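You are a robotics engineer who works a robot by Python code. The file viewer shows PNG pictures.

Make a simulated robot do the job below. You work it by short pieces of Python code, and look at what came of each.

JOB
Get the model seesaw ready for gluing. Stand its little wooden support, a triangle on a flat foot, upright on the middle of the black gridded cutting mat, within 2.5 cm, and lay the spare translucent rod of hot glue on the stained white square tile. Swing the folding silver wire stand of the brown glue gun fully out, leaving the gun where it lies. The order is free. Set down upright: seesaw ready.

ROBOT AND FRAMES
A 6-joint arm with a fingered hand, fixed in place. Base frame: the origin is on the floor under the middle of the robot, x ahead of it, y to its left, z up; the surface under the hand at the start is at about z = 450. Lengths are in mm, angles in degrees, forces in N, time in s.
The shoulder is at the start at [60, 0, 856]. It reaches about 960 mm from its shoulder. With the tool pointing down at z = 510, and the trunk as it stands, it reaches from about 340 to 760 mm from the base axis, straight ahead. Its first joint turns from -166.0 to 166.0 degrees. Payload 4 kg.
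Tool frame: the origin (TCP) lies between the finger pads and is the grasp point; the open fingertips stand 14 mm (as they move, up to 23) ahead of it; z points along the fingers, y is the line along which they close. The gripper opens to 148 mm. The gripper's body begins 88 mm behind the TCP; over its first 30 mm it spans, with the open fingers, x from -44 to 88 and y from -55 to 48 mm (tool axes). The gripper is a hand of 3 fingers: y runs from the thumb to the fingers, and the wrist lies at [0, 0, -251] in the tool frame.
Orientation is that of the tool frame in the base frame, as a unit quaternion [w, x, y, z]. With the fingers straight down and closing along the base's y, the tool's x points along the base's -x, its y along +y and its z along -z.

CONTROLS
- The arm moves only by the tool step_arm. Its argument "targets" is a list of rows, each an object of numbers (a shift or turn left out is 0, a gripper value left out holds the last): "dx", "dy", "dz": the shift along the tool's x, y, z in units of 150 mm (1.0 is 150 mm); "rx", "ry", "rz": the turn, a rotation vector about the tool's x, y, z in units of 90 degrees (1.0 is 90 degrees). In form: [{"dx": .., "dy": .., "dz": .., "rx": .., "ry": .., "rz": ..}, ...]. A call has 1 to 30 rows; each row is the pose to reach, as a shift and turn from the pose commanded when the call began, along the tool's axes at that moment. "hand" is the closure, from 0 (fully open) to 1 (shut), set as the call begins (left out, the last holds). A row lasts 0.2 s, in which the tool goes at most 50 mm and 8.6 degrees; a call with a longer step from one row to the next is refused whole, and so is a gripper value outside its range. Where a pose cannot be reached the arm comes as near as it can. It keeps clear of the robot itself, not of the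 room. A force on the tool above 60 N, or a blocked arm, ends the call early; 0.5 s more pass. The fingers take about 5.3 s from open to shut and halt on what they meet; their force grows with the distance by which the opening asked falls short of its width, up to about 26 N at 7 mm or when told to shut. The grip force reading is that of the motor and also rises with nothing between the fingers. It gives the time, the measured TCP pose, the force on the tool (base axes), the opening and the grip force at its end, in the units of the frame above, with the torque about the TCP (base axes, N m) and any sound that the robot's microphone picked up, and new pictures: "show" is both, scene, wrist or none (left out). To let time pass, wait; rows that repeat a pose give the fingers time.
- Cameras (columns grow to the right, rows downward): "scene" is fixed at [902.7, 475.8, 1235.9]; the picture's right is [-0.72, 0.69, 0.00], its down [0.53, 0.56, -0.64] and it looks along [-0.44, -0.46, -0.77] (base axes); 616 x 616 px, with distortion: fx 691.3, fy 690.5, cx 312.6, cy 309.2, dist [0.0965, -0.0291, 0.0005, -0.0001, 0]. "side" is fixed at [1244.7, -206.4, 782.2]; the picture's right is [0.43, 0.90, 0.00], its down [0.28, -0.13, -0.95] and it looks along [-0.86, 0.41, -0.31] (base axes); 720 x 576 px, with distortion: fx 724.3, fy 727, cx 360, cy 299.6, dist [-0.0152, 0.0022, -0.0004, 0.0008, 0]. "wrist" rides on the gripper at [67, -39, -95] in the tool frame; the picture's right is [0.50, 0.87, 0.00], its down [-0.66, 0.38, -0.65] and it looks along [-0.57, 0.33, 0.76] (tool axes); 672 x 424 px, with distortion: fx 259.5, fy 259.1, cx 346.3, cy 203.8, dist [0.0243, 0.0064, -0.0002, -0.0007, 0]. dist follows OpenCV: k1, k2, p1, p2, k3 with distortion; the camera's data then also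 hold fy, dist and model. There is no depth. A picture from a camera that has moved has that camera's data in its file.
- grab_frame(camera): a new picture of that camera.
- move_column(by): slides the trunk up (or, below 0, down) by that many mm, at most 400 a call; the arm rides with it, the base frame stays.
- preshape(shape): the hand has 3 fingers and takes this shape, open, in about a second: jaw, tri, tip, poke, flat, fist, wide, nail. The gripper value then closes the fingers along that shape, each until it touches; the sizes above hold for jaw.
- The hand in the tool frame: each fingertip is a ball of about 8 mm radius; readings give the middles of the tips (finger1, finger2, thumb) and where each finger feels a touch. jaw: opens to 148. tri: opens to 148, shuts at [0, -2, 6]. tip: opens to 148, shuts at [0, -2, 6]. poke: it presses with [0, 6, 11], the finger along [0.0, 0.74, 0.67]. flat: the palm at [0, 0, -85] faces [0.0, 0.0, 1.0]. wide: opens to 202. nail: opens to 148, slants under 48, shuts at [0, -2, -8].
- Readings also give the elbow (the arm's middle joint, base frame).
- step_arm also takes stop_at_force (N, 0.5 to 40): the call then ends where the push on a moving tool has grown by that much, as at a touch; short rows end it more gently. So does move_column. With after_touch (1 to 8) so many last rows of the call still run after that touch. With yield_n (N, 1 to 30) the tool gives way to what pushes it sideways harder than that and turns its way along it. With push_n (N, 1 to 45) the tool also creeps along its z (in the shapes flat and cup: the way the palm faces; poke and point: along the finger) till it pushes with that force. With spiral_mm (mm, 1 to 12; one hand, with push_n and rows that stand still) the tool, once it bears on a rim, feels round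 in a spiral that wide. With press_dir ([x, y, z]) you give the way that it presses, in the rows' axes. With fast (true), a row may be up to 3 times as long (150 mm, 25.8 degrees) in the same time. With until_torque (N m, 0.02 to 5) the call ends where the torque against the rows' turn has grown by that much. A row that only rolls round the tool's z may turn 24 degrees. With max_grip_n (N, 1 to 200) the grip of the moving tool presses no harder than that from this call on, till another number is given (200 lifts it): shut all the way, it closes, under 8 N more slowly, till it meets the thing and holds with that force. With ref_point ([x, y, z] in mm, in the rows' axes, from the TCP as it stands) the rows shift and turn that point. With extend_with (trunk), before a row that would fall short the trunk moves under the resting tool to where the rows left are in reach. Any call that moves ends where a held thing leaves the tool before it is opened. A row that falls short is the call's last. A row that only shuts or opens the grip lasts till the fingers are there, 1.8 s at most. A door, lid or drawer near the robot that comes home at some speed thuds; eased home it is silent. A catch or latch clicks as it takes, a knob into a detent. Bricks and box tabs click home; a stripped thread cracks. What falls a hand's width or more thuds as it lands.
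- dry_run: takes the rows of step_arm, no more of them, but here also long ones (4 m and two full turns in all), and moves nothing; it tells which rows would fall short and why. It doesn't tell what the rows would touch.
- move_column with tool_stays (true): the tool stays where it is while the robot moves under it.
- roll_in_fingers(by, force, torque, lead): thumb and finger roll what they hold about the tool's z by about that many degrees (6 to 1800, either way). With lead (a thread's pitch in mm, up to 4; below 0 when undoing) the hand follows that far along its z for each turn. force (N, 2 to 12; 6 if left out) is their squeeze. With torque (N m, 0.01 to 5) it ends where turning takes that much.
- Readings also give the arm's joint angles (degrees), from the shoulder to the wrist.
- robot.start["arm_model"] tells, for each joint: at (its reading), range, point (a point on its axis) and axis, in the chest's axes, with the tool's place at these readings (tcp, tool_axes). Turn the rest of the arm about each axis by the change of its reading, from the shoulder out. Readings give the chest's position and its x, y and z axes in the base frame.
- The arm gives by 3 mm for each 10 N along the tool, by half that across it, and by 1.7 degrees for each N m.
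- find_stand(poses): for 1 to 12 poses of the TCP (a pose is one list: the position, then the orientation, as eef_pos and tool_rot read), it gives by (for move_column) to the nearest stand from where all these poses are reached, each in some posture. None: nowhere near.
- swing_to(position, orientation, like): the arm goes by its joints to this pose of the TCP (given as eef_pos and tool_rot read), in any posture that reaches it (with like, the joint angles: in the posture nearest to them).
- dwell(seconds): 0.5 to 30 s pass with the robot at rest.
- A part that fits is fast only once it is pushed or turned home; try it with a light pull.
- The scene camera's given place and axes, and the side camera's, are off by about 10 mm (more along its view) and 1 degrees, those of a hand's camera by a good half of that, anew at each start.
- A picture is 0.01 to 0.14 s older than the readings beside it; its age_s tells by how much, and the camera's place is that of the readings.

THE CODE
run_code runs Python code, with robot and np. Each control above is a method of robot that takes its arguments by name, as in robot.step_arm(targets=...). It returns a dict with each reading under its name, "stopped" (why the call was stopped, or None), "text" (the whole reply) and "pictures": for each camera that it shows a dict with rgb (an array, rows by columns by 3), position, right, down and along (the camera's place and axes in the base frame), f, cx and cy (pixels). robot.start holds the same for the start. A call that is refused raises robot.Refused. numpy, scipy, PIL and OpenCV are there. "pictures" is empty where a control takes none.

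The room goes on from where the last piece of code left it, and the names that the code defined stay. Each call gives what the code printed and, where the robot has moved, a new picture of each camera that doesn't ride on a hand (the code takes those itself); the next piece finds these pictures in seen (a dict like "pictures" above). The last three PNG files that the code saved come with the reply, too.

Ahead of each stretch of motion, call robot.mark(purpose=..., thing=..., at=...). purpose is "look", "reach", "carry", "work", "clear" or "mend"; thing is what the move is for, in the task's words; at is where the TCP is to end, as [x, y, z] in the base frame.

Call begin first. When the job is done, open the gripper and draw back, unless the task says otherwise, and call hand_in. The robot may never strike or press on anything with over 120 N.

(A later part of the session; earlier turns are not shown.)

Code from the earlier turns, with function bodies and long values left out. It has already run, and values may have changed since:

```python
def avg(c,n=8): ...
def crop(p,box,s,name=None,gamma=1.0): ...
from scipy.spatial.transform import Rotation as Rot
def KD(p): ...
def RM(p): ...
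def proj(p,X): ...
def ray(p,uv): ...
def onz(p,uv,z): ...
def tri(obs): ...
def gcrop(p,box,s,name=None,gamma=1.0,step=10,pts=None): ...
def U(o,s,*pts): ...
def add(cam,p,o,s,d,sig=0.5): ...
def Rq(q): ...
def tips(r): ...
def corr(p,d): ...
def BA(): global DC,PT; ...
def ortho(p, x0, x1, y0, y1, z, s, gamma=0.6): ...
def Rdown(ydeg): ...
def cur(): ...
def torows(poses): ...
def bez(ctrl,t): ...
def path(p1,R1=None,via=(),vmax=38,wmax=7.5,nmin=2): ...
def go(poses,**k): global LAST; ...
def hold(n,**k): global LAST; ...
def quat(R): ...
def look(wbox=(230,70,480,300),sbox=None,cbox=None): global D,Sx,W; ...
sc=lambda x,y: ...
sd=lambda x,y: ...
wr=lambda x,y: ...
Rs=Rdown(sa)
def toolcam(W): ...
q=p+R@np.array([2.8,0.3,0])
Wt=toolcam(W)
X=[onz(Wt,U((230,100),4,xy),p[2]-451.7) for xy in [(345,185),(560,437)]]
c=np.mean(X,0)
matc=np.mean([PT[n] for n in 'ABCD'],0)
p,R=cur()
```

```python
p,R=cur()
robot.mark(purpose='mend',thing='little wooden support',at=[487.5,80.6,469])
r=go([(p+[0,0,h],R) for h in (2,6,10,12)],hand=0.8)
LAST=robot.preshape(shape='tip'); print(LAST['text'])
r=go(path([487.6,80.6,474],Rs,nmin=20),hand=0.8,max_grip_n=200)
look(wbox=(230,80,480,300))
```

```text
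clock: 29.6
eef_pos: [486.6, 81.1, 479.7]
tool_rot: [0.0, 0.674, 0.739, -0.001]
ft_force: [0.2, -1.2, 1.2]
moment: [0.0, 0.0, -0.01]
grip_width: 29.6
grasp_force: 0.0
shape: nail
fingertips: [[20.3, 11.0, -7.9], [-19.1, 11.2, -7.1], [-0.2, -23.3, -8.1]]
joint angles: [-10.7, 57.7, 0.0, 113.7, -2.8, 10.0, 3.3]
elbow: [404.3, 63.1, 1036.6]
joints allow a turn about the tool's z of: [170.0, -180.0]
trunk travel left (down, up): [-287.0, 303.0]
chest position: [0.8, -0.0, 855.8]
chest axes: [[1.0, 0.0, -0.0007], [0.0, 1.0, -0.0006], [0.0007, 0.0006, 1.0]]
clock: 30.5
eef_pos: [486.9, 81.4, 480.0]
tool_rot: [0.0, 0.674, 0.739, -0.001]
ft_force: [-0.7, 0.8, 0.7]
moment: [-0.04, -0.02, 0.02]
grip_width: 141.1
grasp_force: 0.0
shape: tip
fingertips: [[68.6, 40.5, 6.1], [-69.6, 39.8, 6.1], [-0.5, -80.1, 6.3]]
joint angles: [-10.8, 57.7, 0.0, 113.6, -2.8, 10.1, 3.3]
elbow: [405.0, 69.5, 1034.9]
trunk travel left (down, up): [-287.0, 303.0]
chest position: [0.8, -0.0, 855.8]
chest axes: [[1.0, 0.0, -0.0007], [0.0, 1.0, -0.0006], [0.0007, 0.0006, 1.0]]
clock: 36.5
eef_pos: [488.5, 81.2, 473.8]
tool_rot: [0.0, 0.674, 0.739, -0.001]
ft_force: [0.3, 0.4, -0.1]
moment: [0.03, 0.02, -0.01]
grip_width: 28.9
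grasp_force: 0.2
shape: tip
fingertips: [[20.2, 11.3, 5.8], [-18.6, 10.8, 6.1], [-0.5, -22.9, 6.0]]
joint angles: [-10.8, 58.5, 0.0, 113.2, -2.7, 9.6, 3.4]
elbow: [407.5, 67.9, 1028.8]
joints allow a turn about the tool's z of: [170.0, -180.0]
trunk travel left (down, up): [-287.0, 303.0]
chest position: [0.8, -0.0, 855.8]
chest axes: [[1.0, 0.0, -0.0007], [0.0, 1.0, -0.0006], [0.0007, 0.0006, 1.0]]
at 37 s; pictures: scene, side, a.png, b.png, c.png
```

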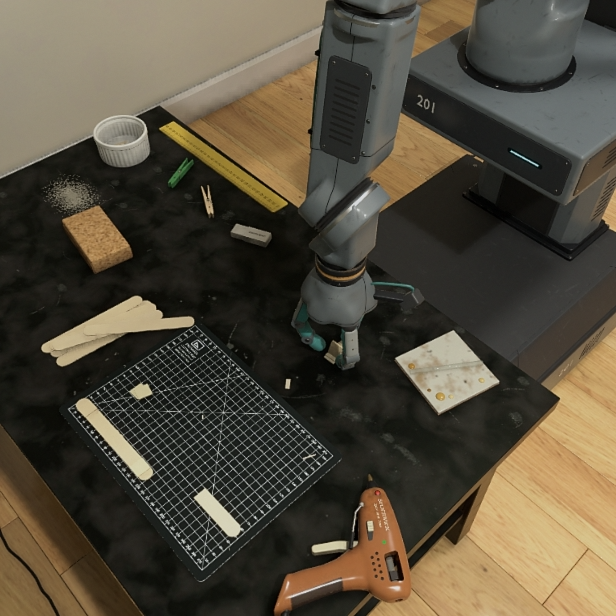

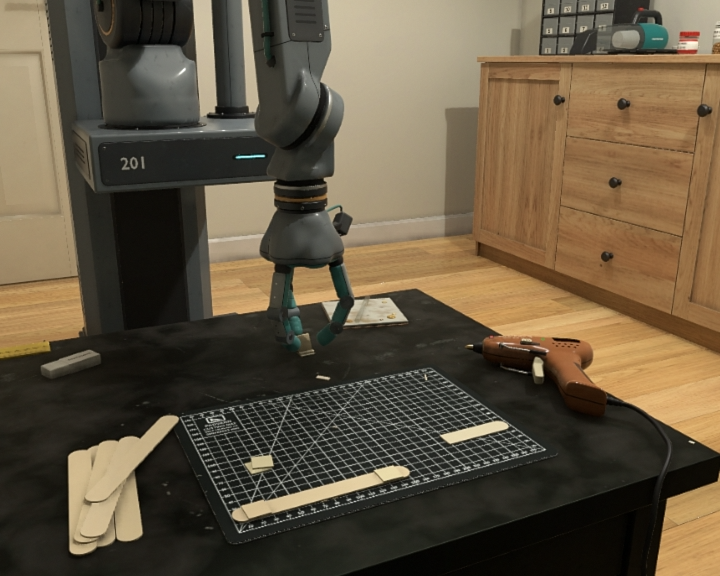

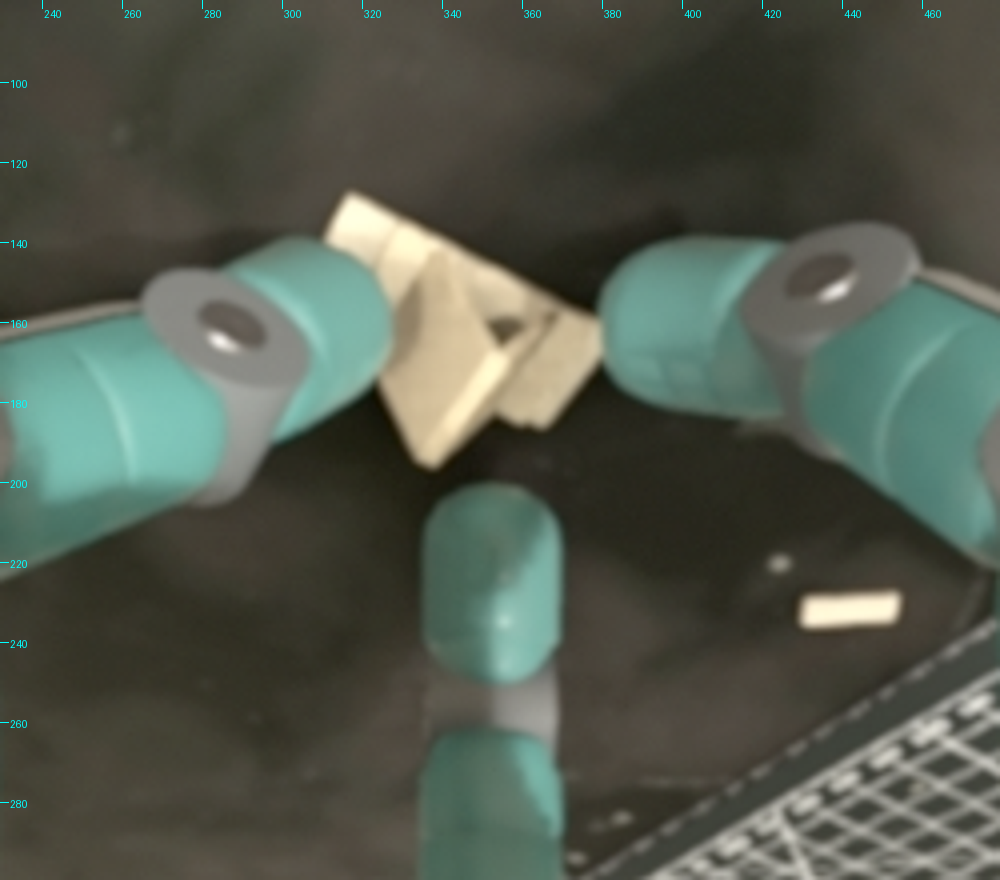

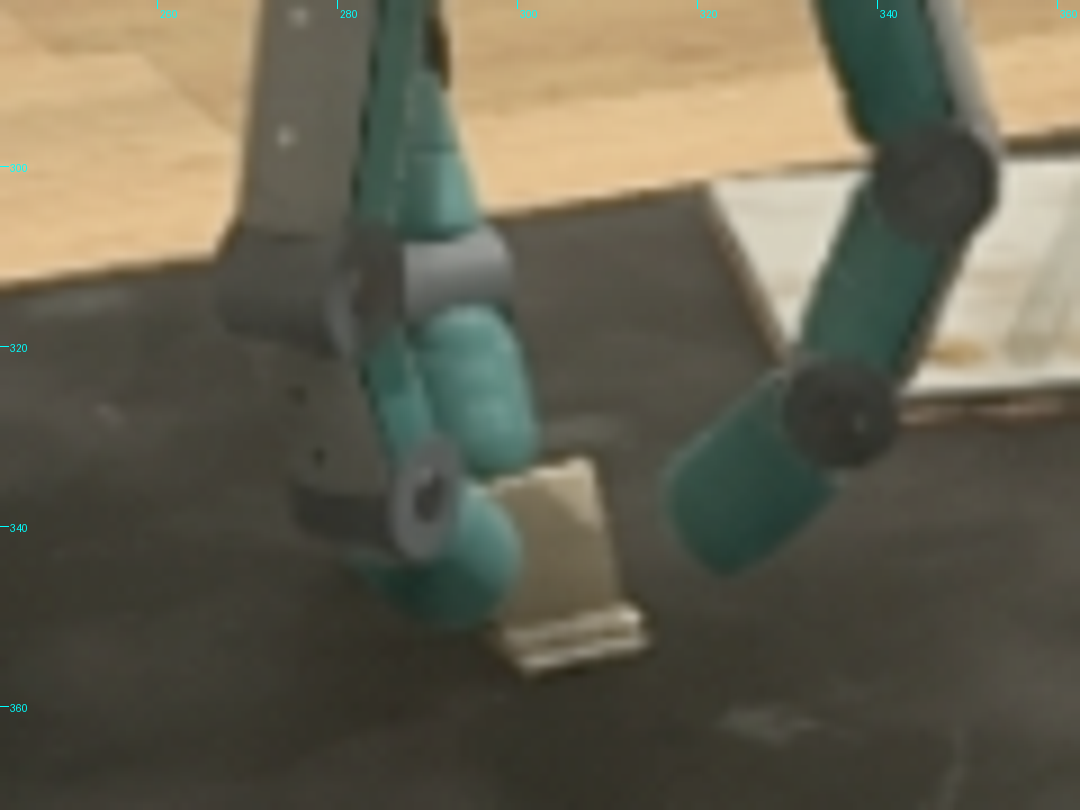

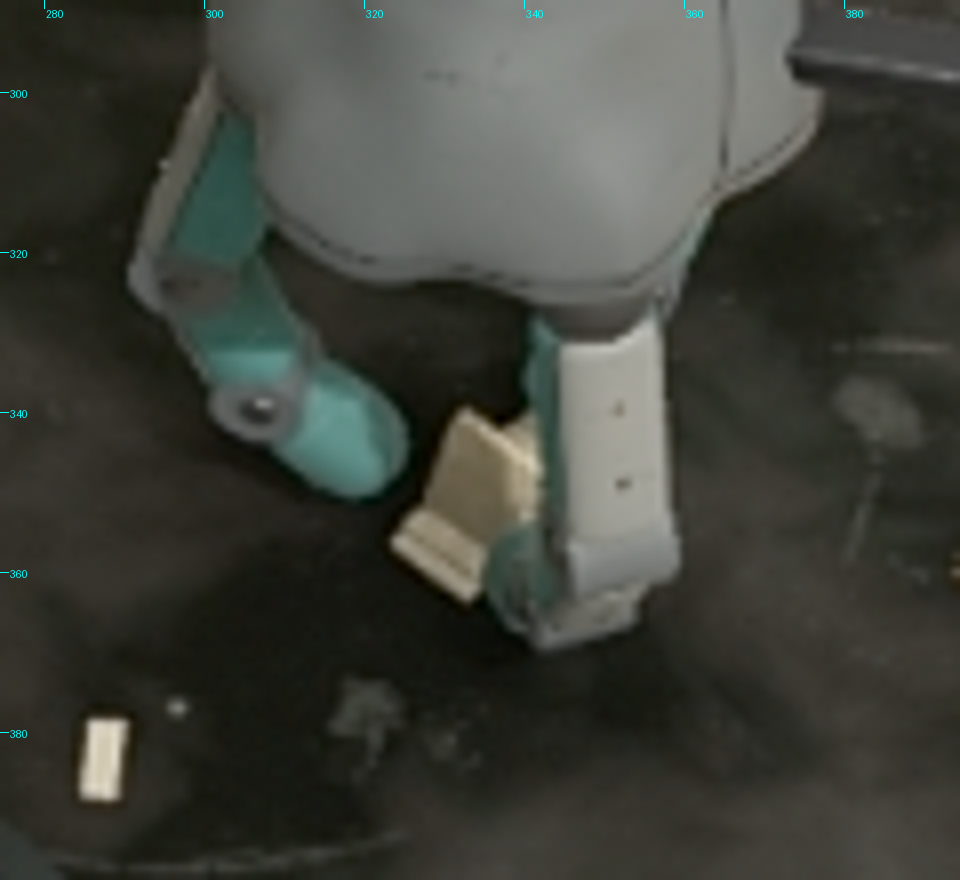

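```python
p,R=cur(); Wt=toolcam(W)
X=[onz(Wt,U((230,80),4,xy),p[2]-451.7) for xy in [(350,189),(544,432)]]; c=np.mean(X,0); print(np.round(X,1),c)
assert abs(c[0])<3 and abs(c[1]+3.8)<3
q=p+R@np.array([c[0],c[1]+3.8,0]); q[2]=469.7
r=go(path(q,Rs,nmin=3))
r=hold(4,hand=1.0,max_grip_n=4)
look(wbox=(230,80,480,300))
```

```text
[[  8.6 -24.7  22.1]
 [-10.3  15.2  22.1]] [-0.82901664 -4.77573606 22.1       ]
clock: 37.6
eef_pos: [487.3, 79.7, 470.1]
tool_rot: [0.0, 0.674, 0.739, -0.001]
ft_force: [0.2, -0.3, 1.0]
moment: [-0.03, 0.0, -0.05]
grip_width: 28.9
grasp_force: 0.1
shape: tip
fingertips: [[20.2, 11.3, 5.8], [-18.6, 10.8, 6.1], [-0.5, -22.9, 6.0]]
joint angles: [-10.6, 59.1, 0.0, 113.1, -2.6, 9.1, 3.4]
elbow: [408.2, 65.1, 1025.8]
joints allow a turn about the tool's z of: [170.0, -180.0]
trunk travel left (down, up): [-287.0, 303.0]
chest position: [0.8, -0.0, 855.8]
chest axes: [[1.0, 0.0, -0.0007], [0.0, 1.0, -0.0006], [0.0007, 0.0006, 1.0]]
clock: 39.4
eef_pos: [487.4, 79.7, 470.3]
tool_rot: [0.0, 0.674, 0.739, -0.001]
ft_force: [-0.3, 0.5, 1.5]
mean force: [-0.05, -0.04, 0.63]
moment: [-0.01, 0.03, 0.03]
grip_width: 13.1
grasp_force: 4.0
shape: tip
fingertips: [[10.7, 6.6, 5.1], [-10.7, 6.8, 5.1], [0.0, -14.2, 6.2]]
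touch: [[10.0, 2.4, 10.0], [-7.4, 2.0, 7.2], [-0.1, -9.0, 8.2]]
joint angles: [-10.6, 59.0, 0.0, 113.1, -2.5, 9.1, 3.3]
elbow: [408.2, 65.1, 1025.8]
joints allow a turn about the tool's z of: [170.0, -180.0]
trunk travel left (down, up): [-287.0, 303.0]
chest position: [0.8, -0.0, 855.8]
chest axes: [[1.0, 0.0, -0.0006], [0.0, 1.0, -0.0006], [0.0006, 0.0006, 1.0]]
at 39 s; pictures: scene, side, a.png, b.png, c.png
```

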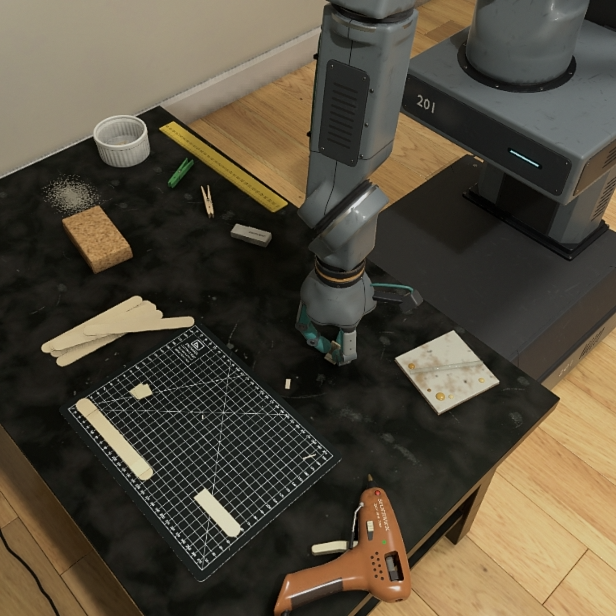

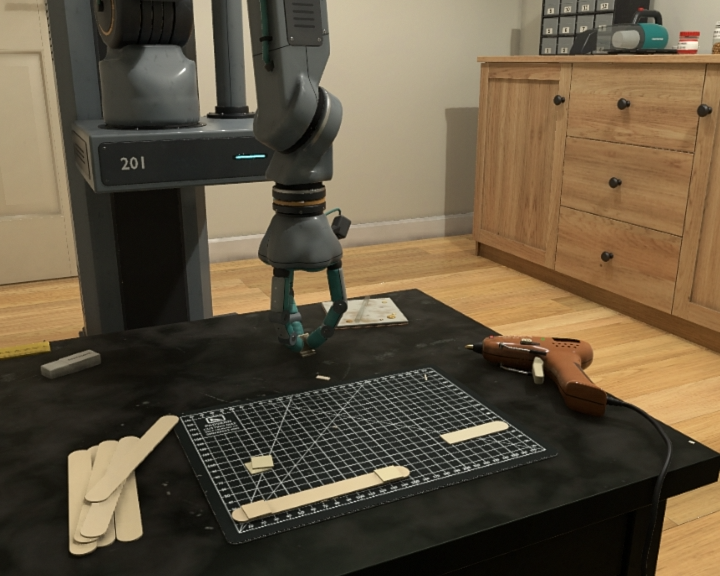

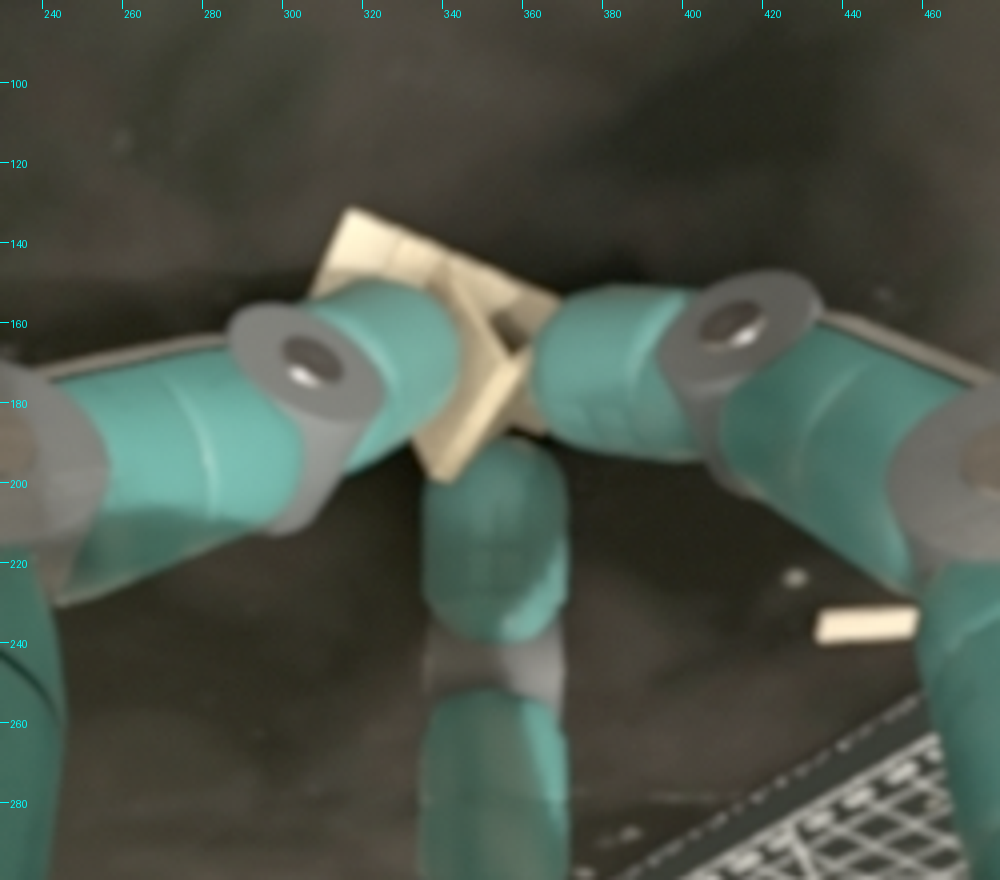

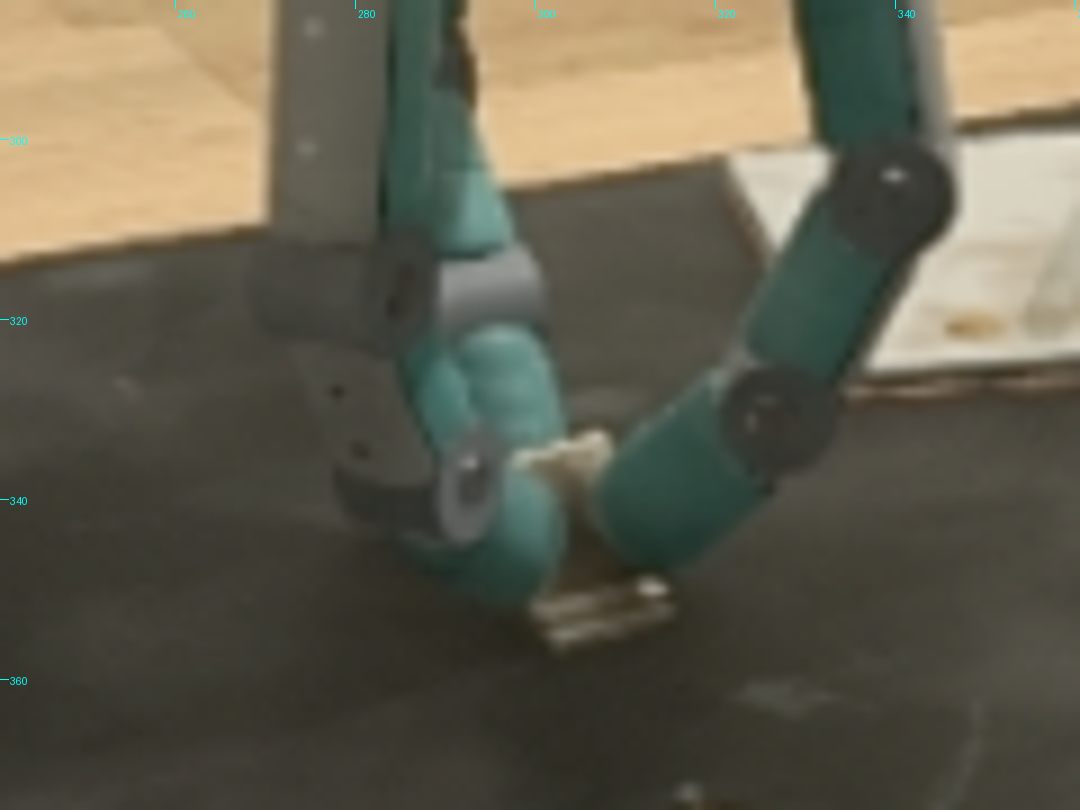

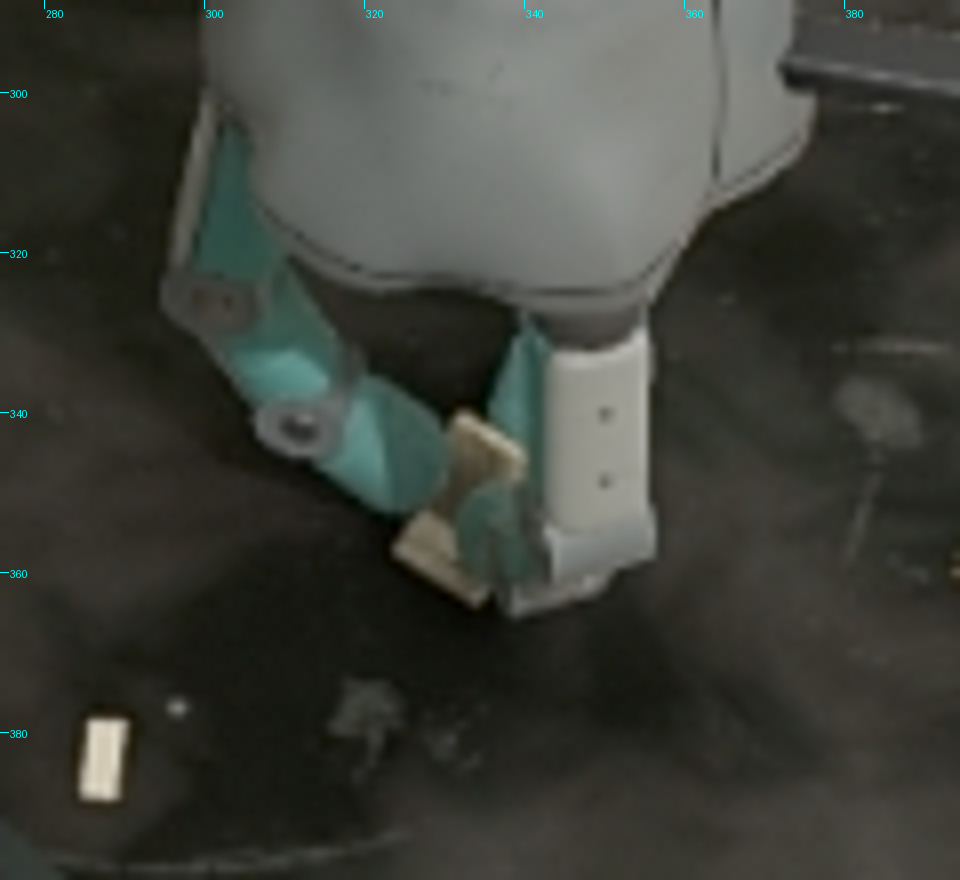

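```python
robot.mark(purpose='carry',thing='little wooden support',at=[float(matc[0]+3.7),float(matc[1]),473])
p,R=cur(); W6=W
r=go([(p+[0,0,h],R) for h in (1.5,4,8,13)])
look(wbox=(230,80,480,300))
```

```text
clock: 40.9
eef_pos: [487.7, 80.0, 481.2]
tool_rot: [0.0, 0.674, 0.739, -0.001]
ft_force: [0.4, -0.2, 1.0]
moment: [0.02, -0.01, -0.02]
grip_width: 4.1
grasp_force: 0.0
shape: tip
fingertips: [[8.6, 5.1, 6.1], [-9.4, 5.7, 6.0], [0.0, -9.2, 6.0]]
joint angles: [-10.5, 57.3, 0.0, 113.9, -2.8, 10.2, 3.0]
elbow: [401.6, 65.2, 1036.8]
joints allow a turn about the tool's z of: [170.0, -180.0]
trunk travel left (down, up): [-287.0, 303.0]
chest position: [0.8, -0.0, 855.8]
chest axes: [[1.0, 0.0, -0.0007], [0.0, 1.0, -0.0006], [0.0007, 0.0006, 1.0]]
stopped in row 4: the held thing left the tool; the commanded pose is now the measured one
at 41 s; pictures: scene, side, a.png, b.png, c.png
```

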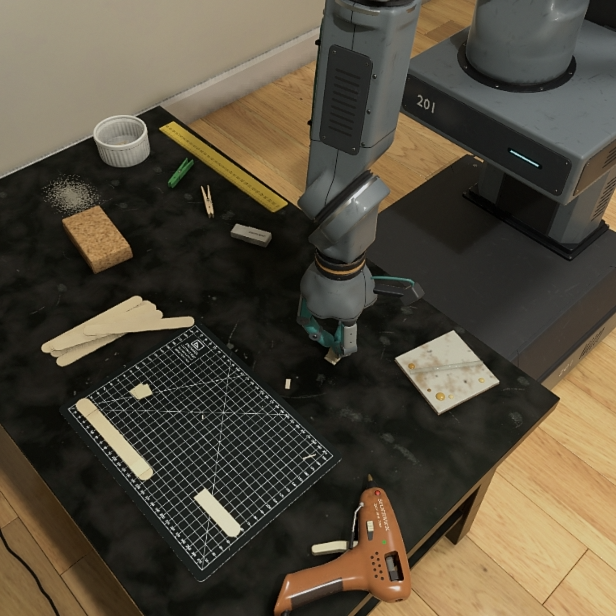

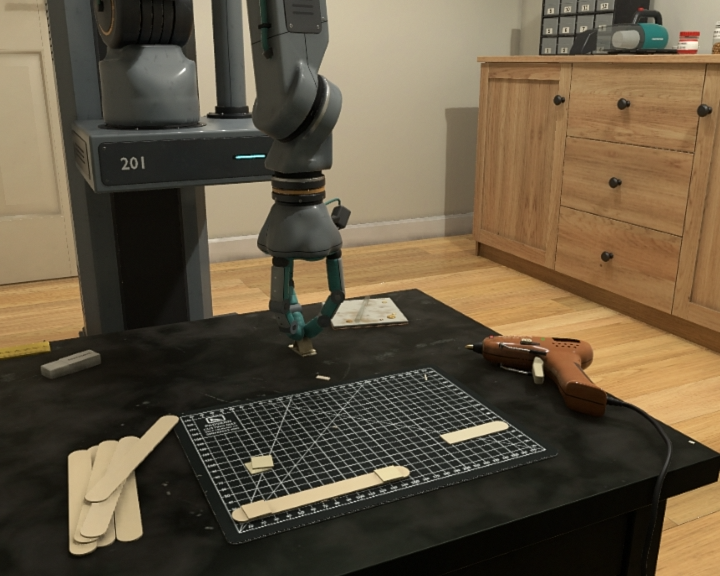

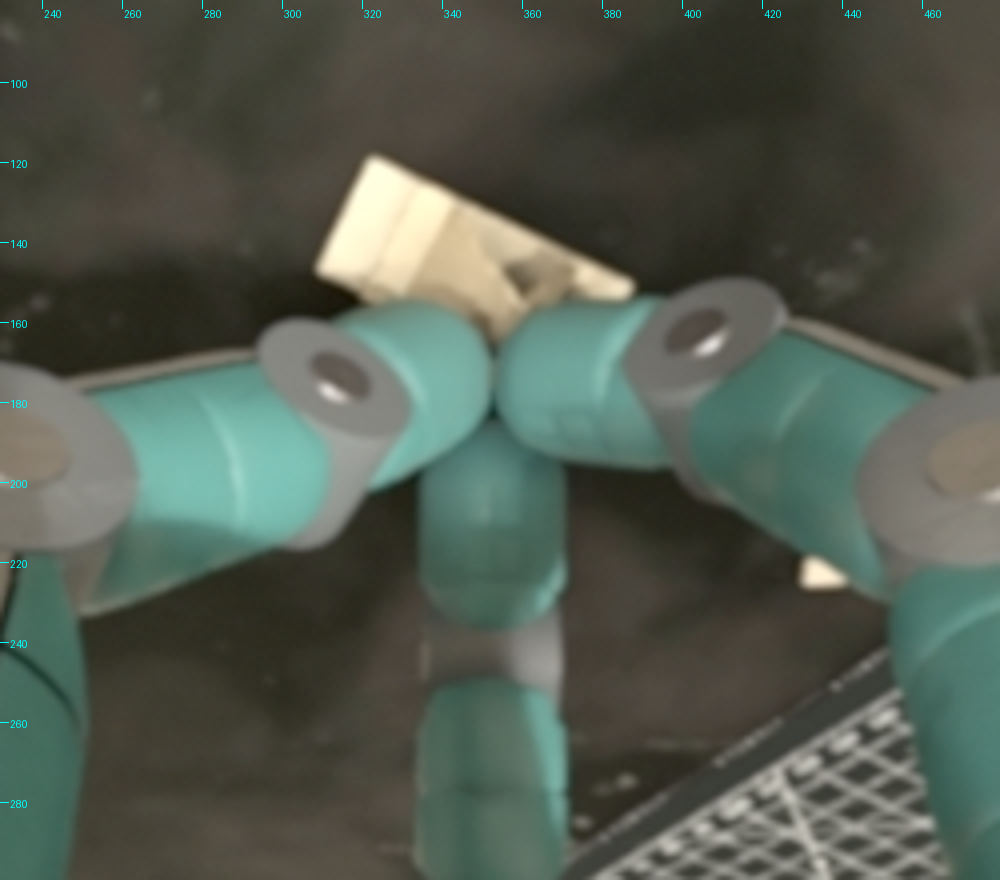

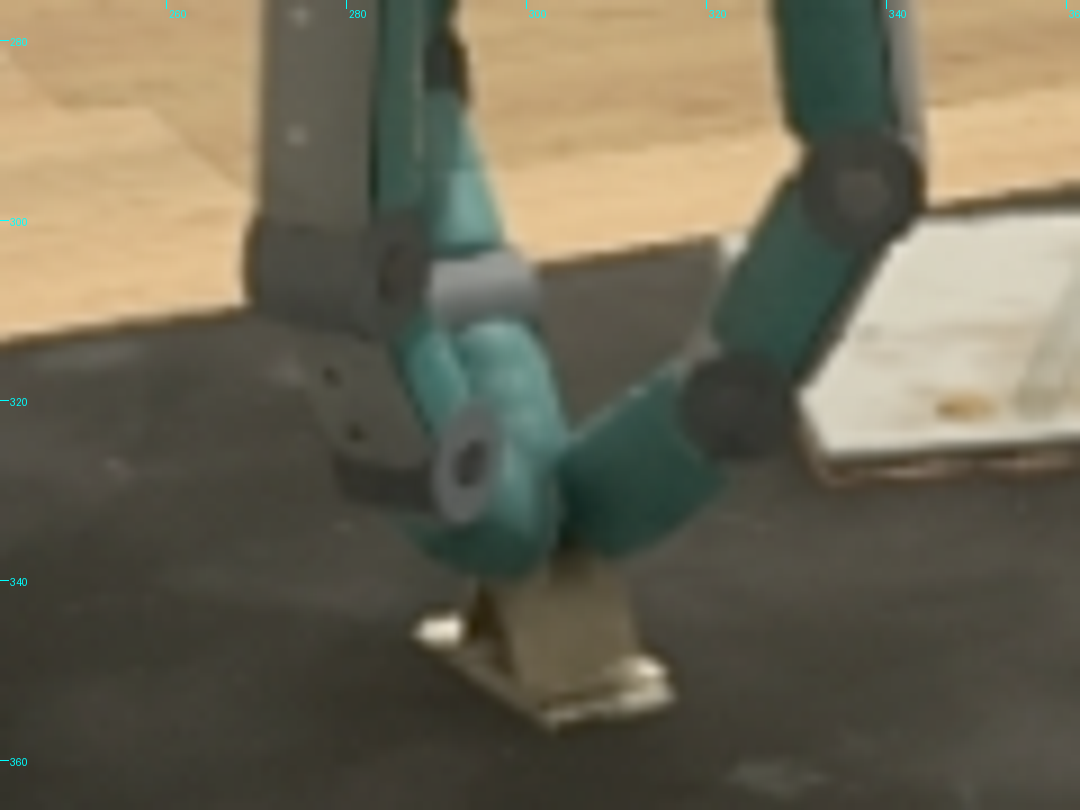

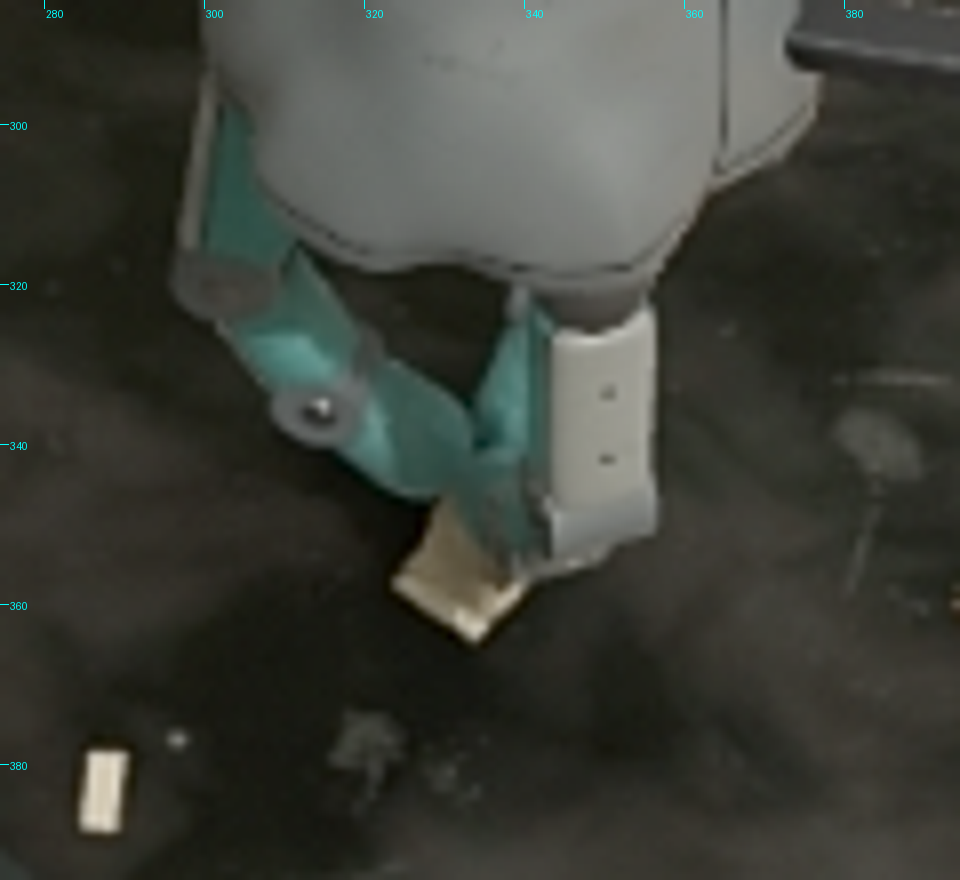

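```python
p,R=cur(); Wt=toolcam(W)
X=[onz(Wt,U((230,80),4,xy),p[2]-451.7) for xy in [(373,152),(313,271),(637,285)]]; print(np.round(X,1))
c=p+R@((X[1]+X[2])/2); d=R@(X[2]-X[0]); sa=np.degrees(np.arctan2(d[1],d[0])); print(c,sa)
assert abs(sa-5)<8
u=np.array([np.cos(np.radians(sa)),np.sin(np.radians(sa)),0])
Rs=Rdown(sa-60); q=c+9.7*u; q[2]=471
robot.mark(purpose='mend',thing='little wooden support',at=[float(q[0]),float(q[1]),467.5])
up=[(p+[0,0,h],R) for h in (2,5)]
keep=LAST; LAST=dict(LAST); LAST['eef_pos']=p+[0,0,8]
rest=path([q[0],q[1],489],Rs,via=[p+[0,0,14]],wmax=8.2); LAST=keep
dn=[([q[0],q[1],z],Rs) for z in (486,481,476,472.5,471)]
r=go(up+rest+dn,hand=0.73,max_grip_n=200)
look(wbox=(230,80,480,300))
```

```text
[[ 11.  -23.5  29.5]
 [ -7.9 -23.1  29.5]
 [ 12.6  15.7  29.5]]
[483.75485689  81.97358329 451.70234117] 7.610117252079103
clock: 45.0
eef_pos: [493.1, 81.5, 471.7]
tool_rot: [0.0, 0.946, 0.323, -0.002]
ft_force: [-0.1, 0.5, 0.7]
moment: [0.0, -0.03, 0.0]
grip_width: 39.0
grasp_force: 0.2
shape: tip
fingertips: [[24.0, 13.6, 6.6], [-24.7, 13.9, 5.8], [-0.7, -27.7, 5.5]]
joint angles: [-10.7, 59.0, 0.0, 111.9, -2.3, 10.6, 60.0]
elbow: [408.6, 66.4, 1025.8]
joints allow a turn about the tool's z of: [110.0, -230.0]
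trunk travel left (down, up): [-287.0, 303.0]
chest position: [0.8, -0.0, 855.8]
chest axes: [[1.0, 0.0, -0.0007], [0.0, 1.0, -0.0006], [0.0007, 0.0006, 1.0]]
at 45 s; pictures: scene, side, a.png, b.png, c.png
```

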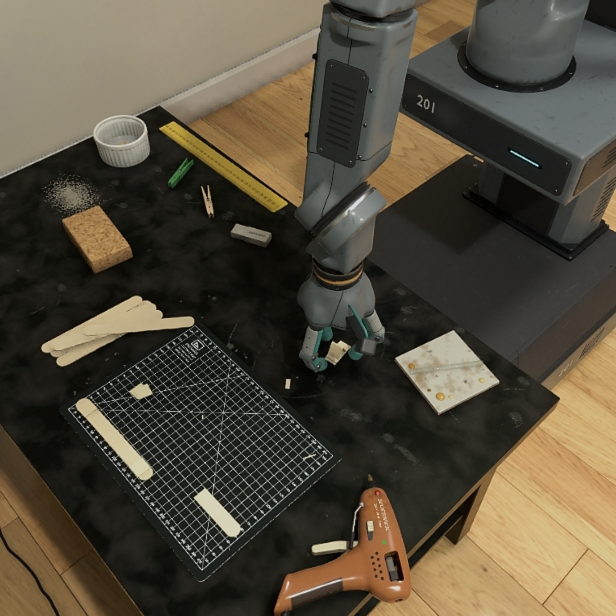

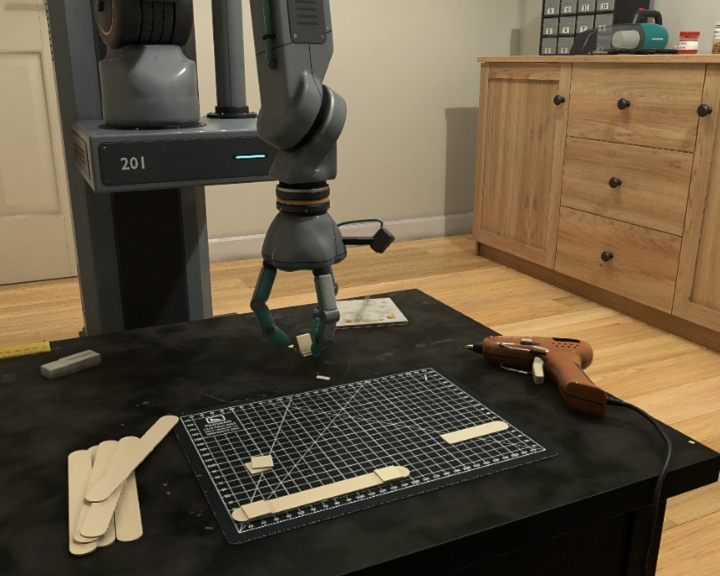

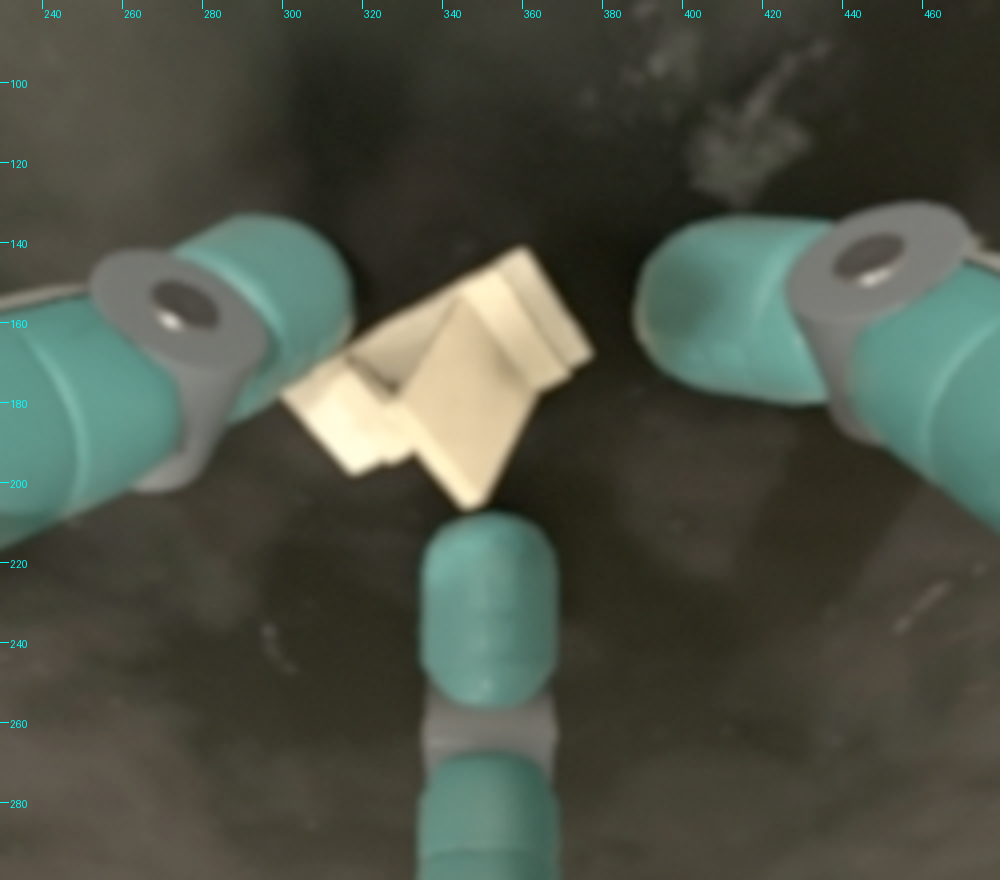

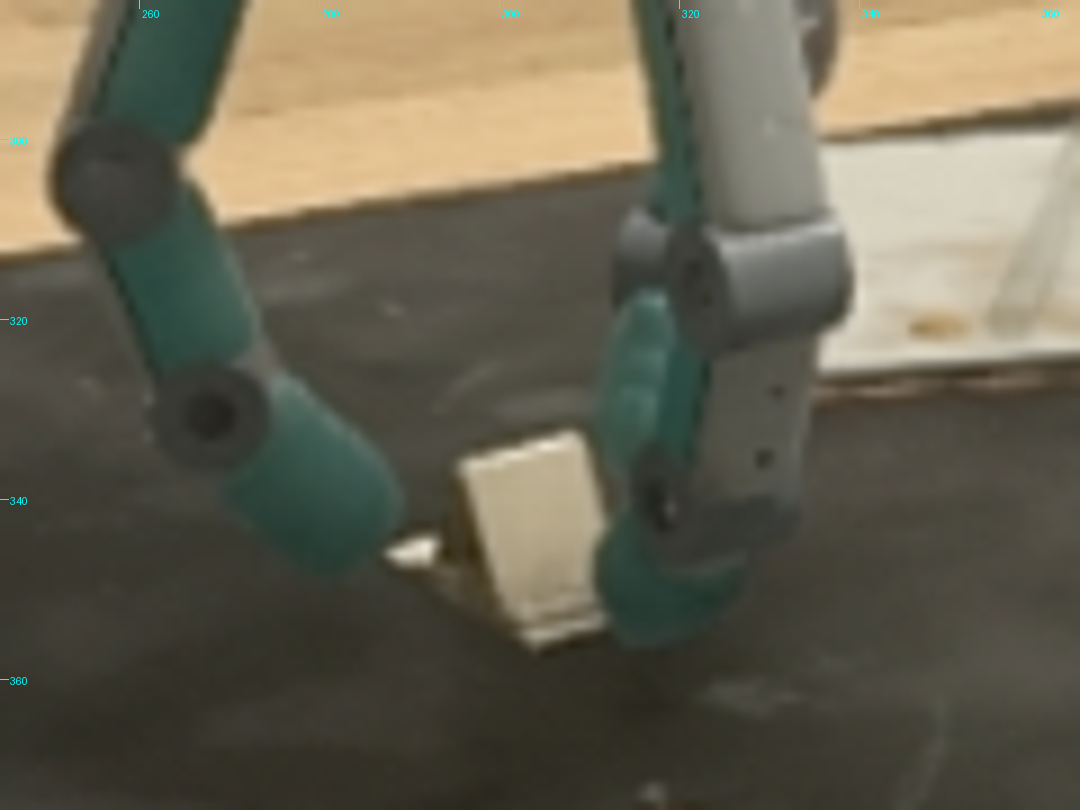

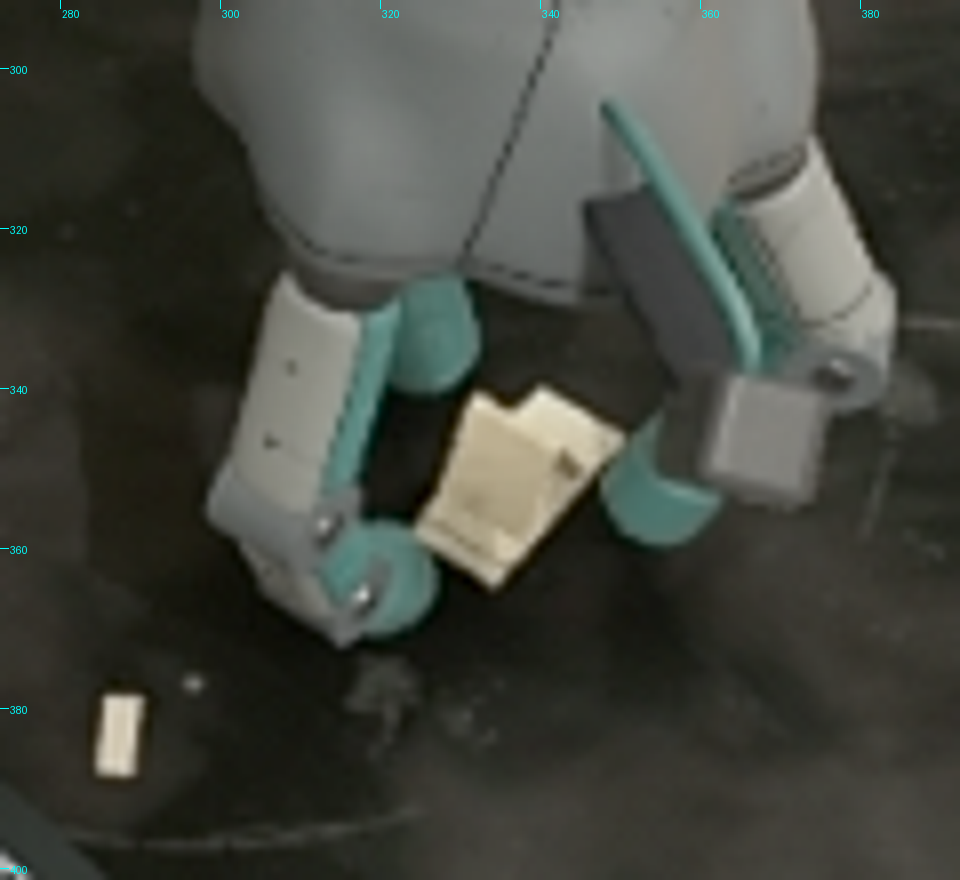

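```python
p,R=cur(); Wt=toolcam(W)
X=np.array([onz(Wt,U((230,80),4,xy),p[2]-451.7) for xy in [(278,394),(353,477),(523,244),(597,355)]]); c=X.mean(0)
e1=np.array([.866,.5,0]); e2=np.array([-.5,.866,0])
d=X[2]+X[3]-X[0]-X[1]
print(X.round(1),c,'along',c@e1,'across',c@e2,np.degrees(np.arctan2(d[1],d[0])),np.linalg.norm(d)/2)
T=np.array(LAST['fingertips']); print(T@e1,T@e2)
for xy in [(400,405),(470,507)]:
    x=onz(Wt,U((230,80),4,xy),p[2]-471); print(x@e1,x@e2)
def circ(c,r,cam):
    v=c-cam['position']; v/=np.linalg.norm(v); a=np.cross(v,[0,0,1.]); a/=np.linalg.norm(a); b=np.cross(v,a)
    return [c+r*(a*np.cos(t)+b*np.sin(t)) for t in np.linspace(0,6.28,24)]
gcrop(W,(230,80,480,300),4,'a.png',0.7,20,pts=proj(Wt,sum([circ(t,8,Wt) for t in T],[])))
Sc=corr(Sx,DC['scene'])
gcrop(Sx,(290,310,380,385),10,'c.png',0.7,20,pts=proj(Sc,sum([circ(t,8,Sc) for t in tips(LAST)],[])+list(p+X@R.T)))
```

```text
[[-22.1 -20.5  20. ]
 [-30.2  -5.2  20. ]
 [ 14.   -3.7  20. ]
 [  5.4  13.2  20. ]] [-8.23064293 -4.05053966 20.        ] along -9.153006604938714 across 0.6075541143913963 26.232612374147905 39.906430635999875
[ 27.584  -14.4402 -14.4562] [ -0.2224  24.3874 -23.6382]
-7.202070930106393 -8.357597691547097
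-7.981093544970202 9.172188092350739
at 45 s; pictures: a.png, c.png
```

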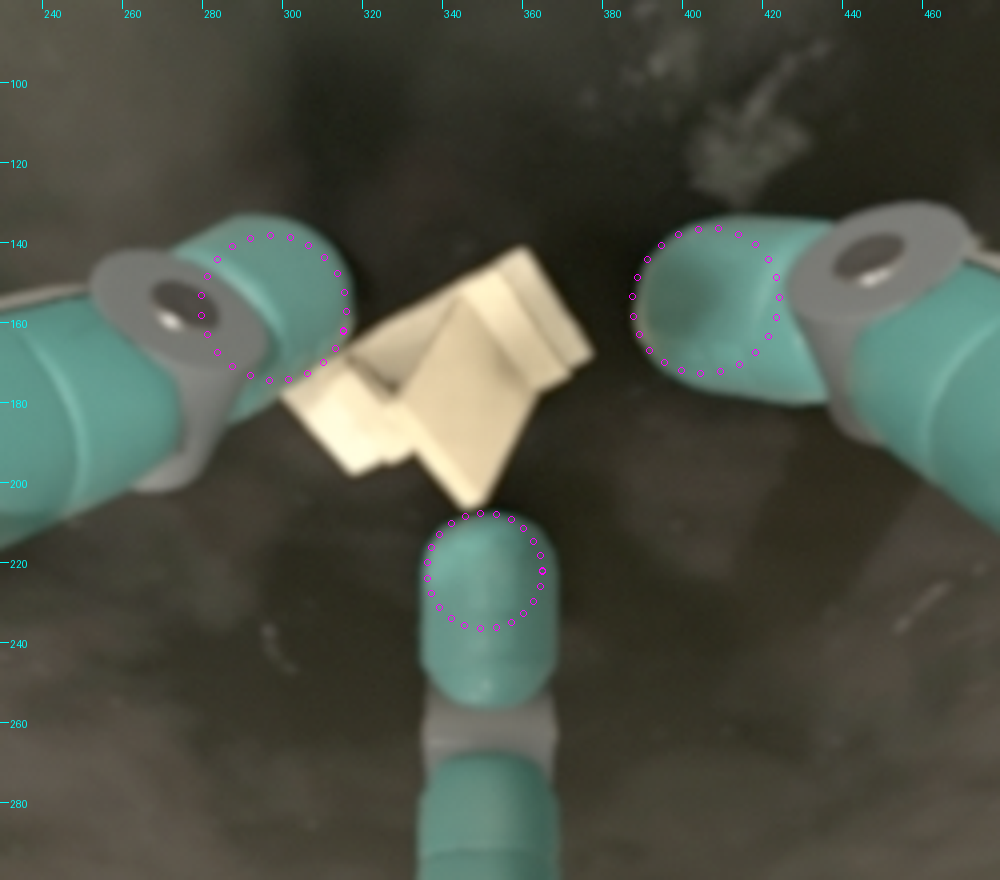

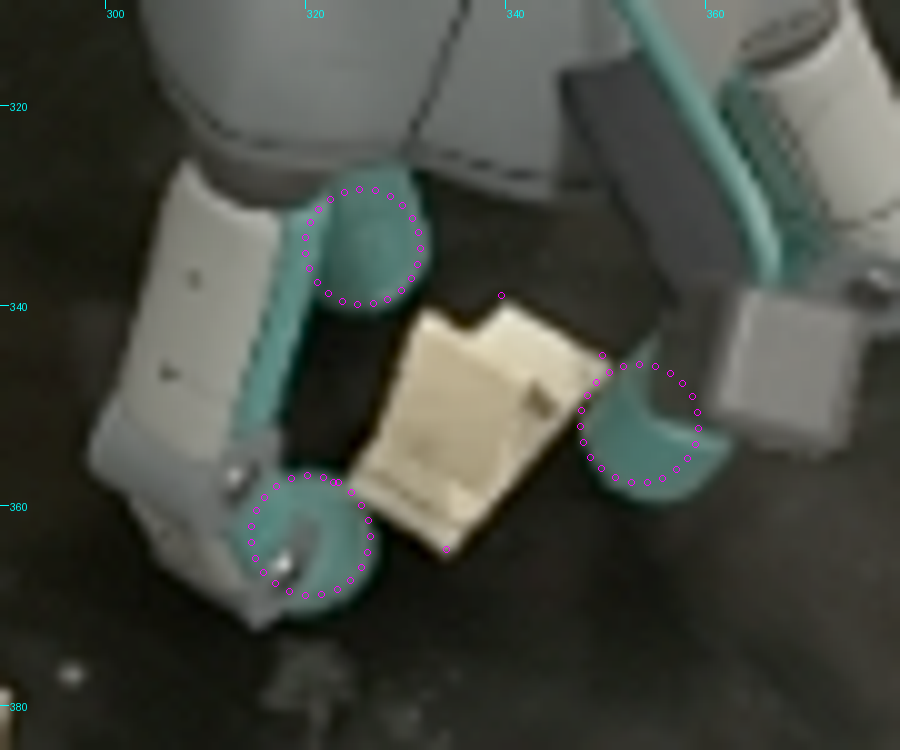

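```python
cw=p+R@(c+0.4*e1)
Rs=Rs@Rot.from_euler('z',-3,degrees=True).as_matrix()
q=cw-Rs@(-9.7*e1+0.4*e2); q[2]=467.8
r=go(path(q,Rs,nmin=3))
r=hold(4,hand=0.915,max_grip_n=3)
look(wbox=(230,80,480,300)); W6=W
T=np.array(LAST['fingertips']); print(T@e1,T@e2)
```

```text
clock: 46.0
eef_pos: [493.8, 83.1, 468.9]
tool_rot: [0.002, 0.938, 0.346, 0.002]
ft_force: [-0.9, -0.3, -0.2]
moment: [-0.04, -0.01, 0.02]
grip_width: 39.0
grasp_force: 0.1
shape: tip
fingertips: [[24.0, 13.6, 6.6], [-24.7, 13.9, 5.8], [-0.7, -27.7, 5.5]]
joint angles: [-10.8, 59.5, 0.0, 112.0, -3.2, 9.4, 58.8]
elbow: [410.9, 68.3, 1021.6]
joints allow a turn about the tool's z of: [120.0, -230.0]
trunk travel left (down, up): [-287.0, 303.0]
chest position: [0.8, -0.0, 855.8]
chest axes: [[1.0, 0.0, -0.0007], [0.0, 1.0, -0.0006], [0.0007, 0.0006, 1.0]]
clock: 47.4
eef_pos: [493.8, 83.1, 468.9]
tool_rot: [0.002, 0.939, 0.345, 0.002]
ft_force: [-0.4, 0.4, -0.2]
mean force: [-0.13, 0.07, 0.0]
moment: [0.03, -0.01, -0.01]
grip_width: 14.8
grasp_force: 2.8
shape: tip
fingertips: [[8.9, 4.5, 4.0], [-13.8, 9.3, 5.9], [0.6, -15.4, 6.8]]
touch: [-, [-11.4, 5.3, 4.7], [-3.8, -10.1, 4.1]]
joint angles: [-10.8, 59.5, 0.0, 112.0, -3.3, 9.4, 59.0]
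elbow: [410.9, 68.3, 1021.6]
joints allow a turn about the tool's z of: [120.0, -230.0]
trunk travel left (down, up): [-287.0, 303.0]
chest position: [0.8, -0.0, 855.8]
chest axes: [[1.0, 0.0, -0.0007], [0.0, 1.0, -0.0006], [0.0007, 0.0006, 1.0]]
[ 9.9574 -7.3008 -7.1804] [ -0.553   14.9538 -13.6364]
at 47 s; pictures: scene, side, a.png, b.png, c.png
```

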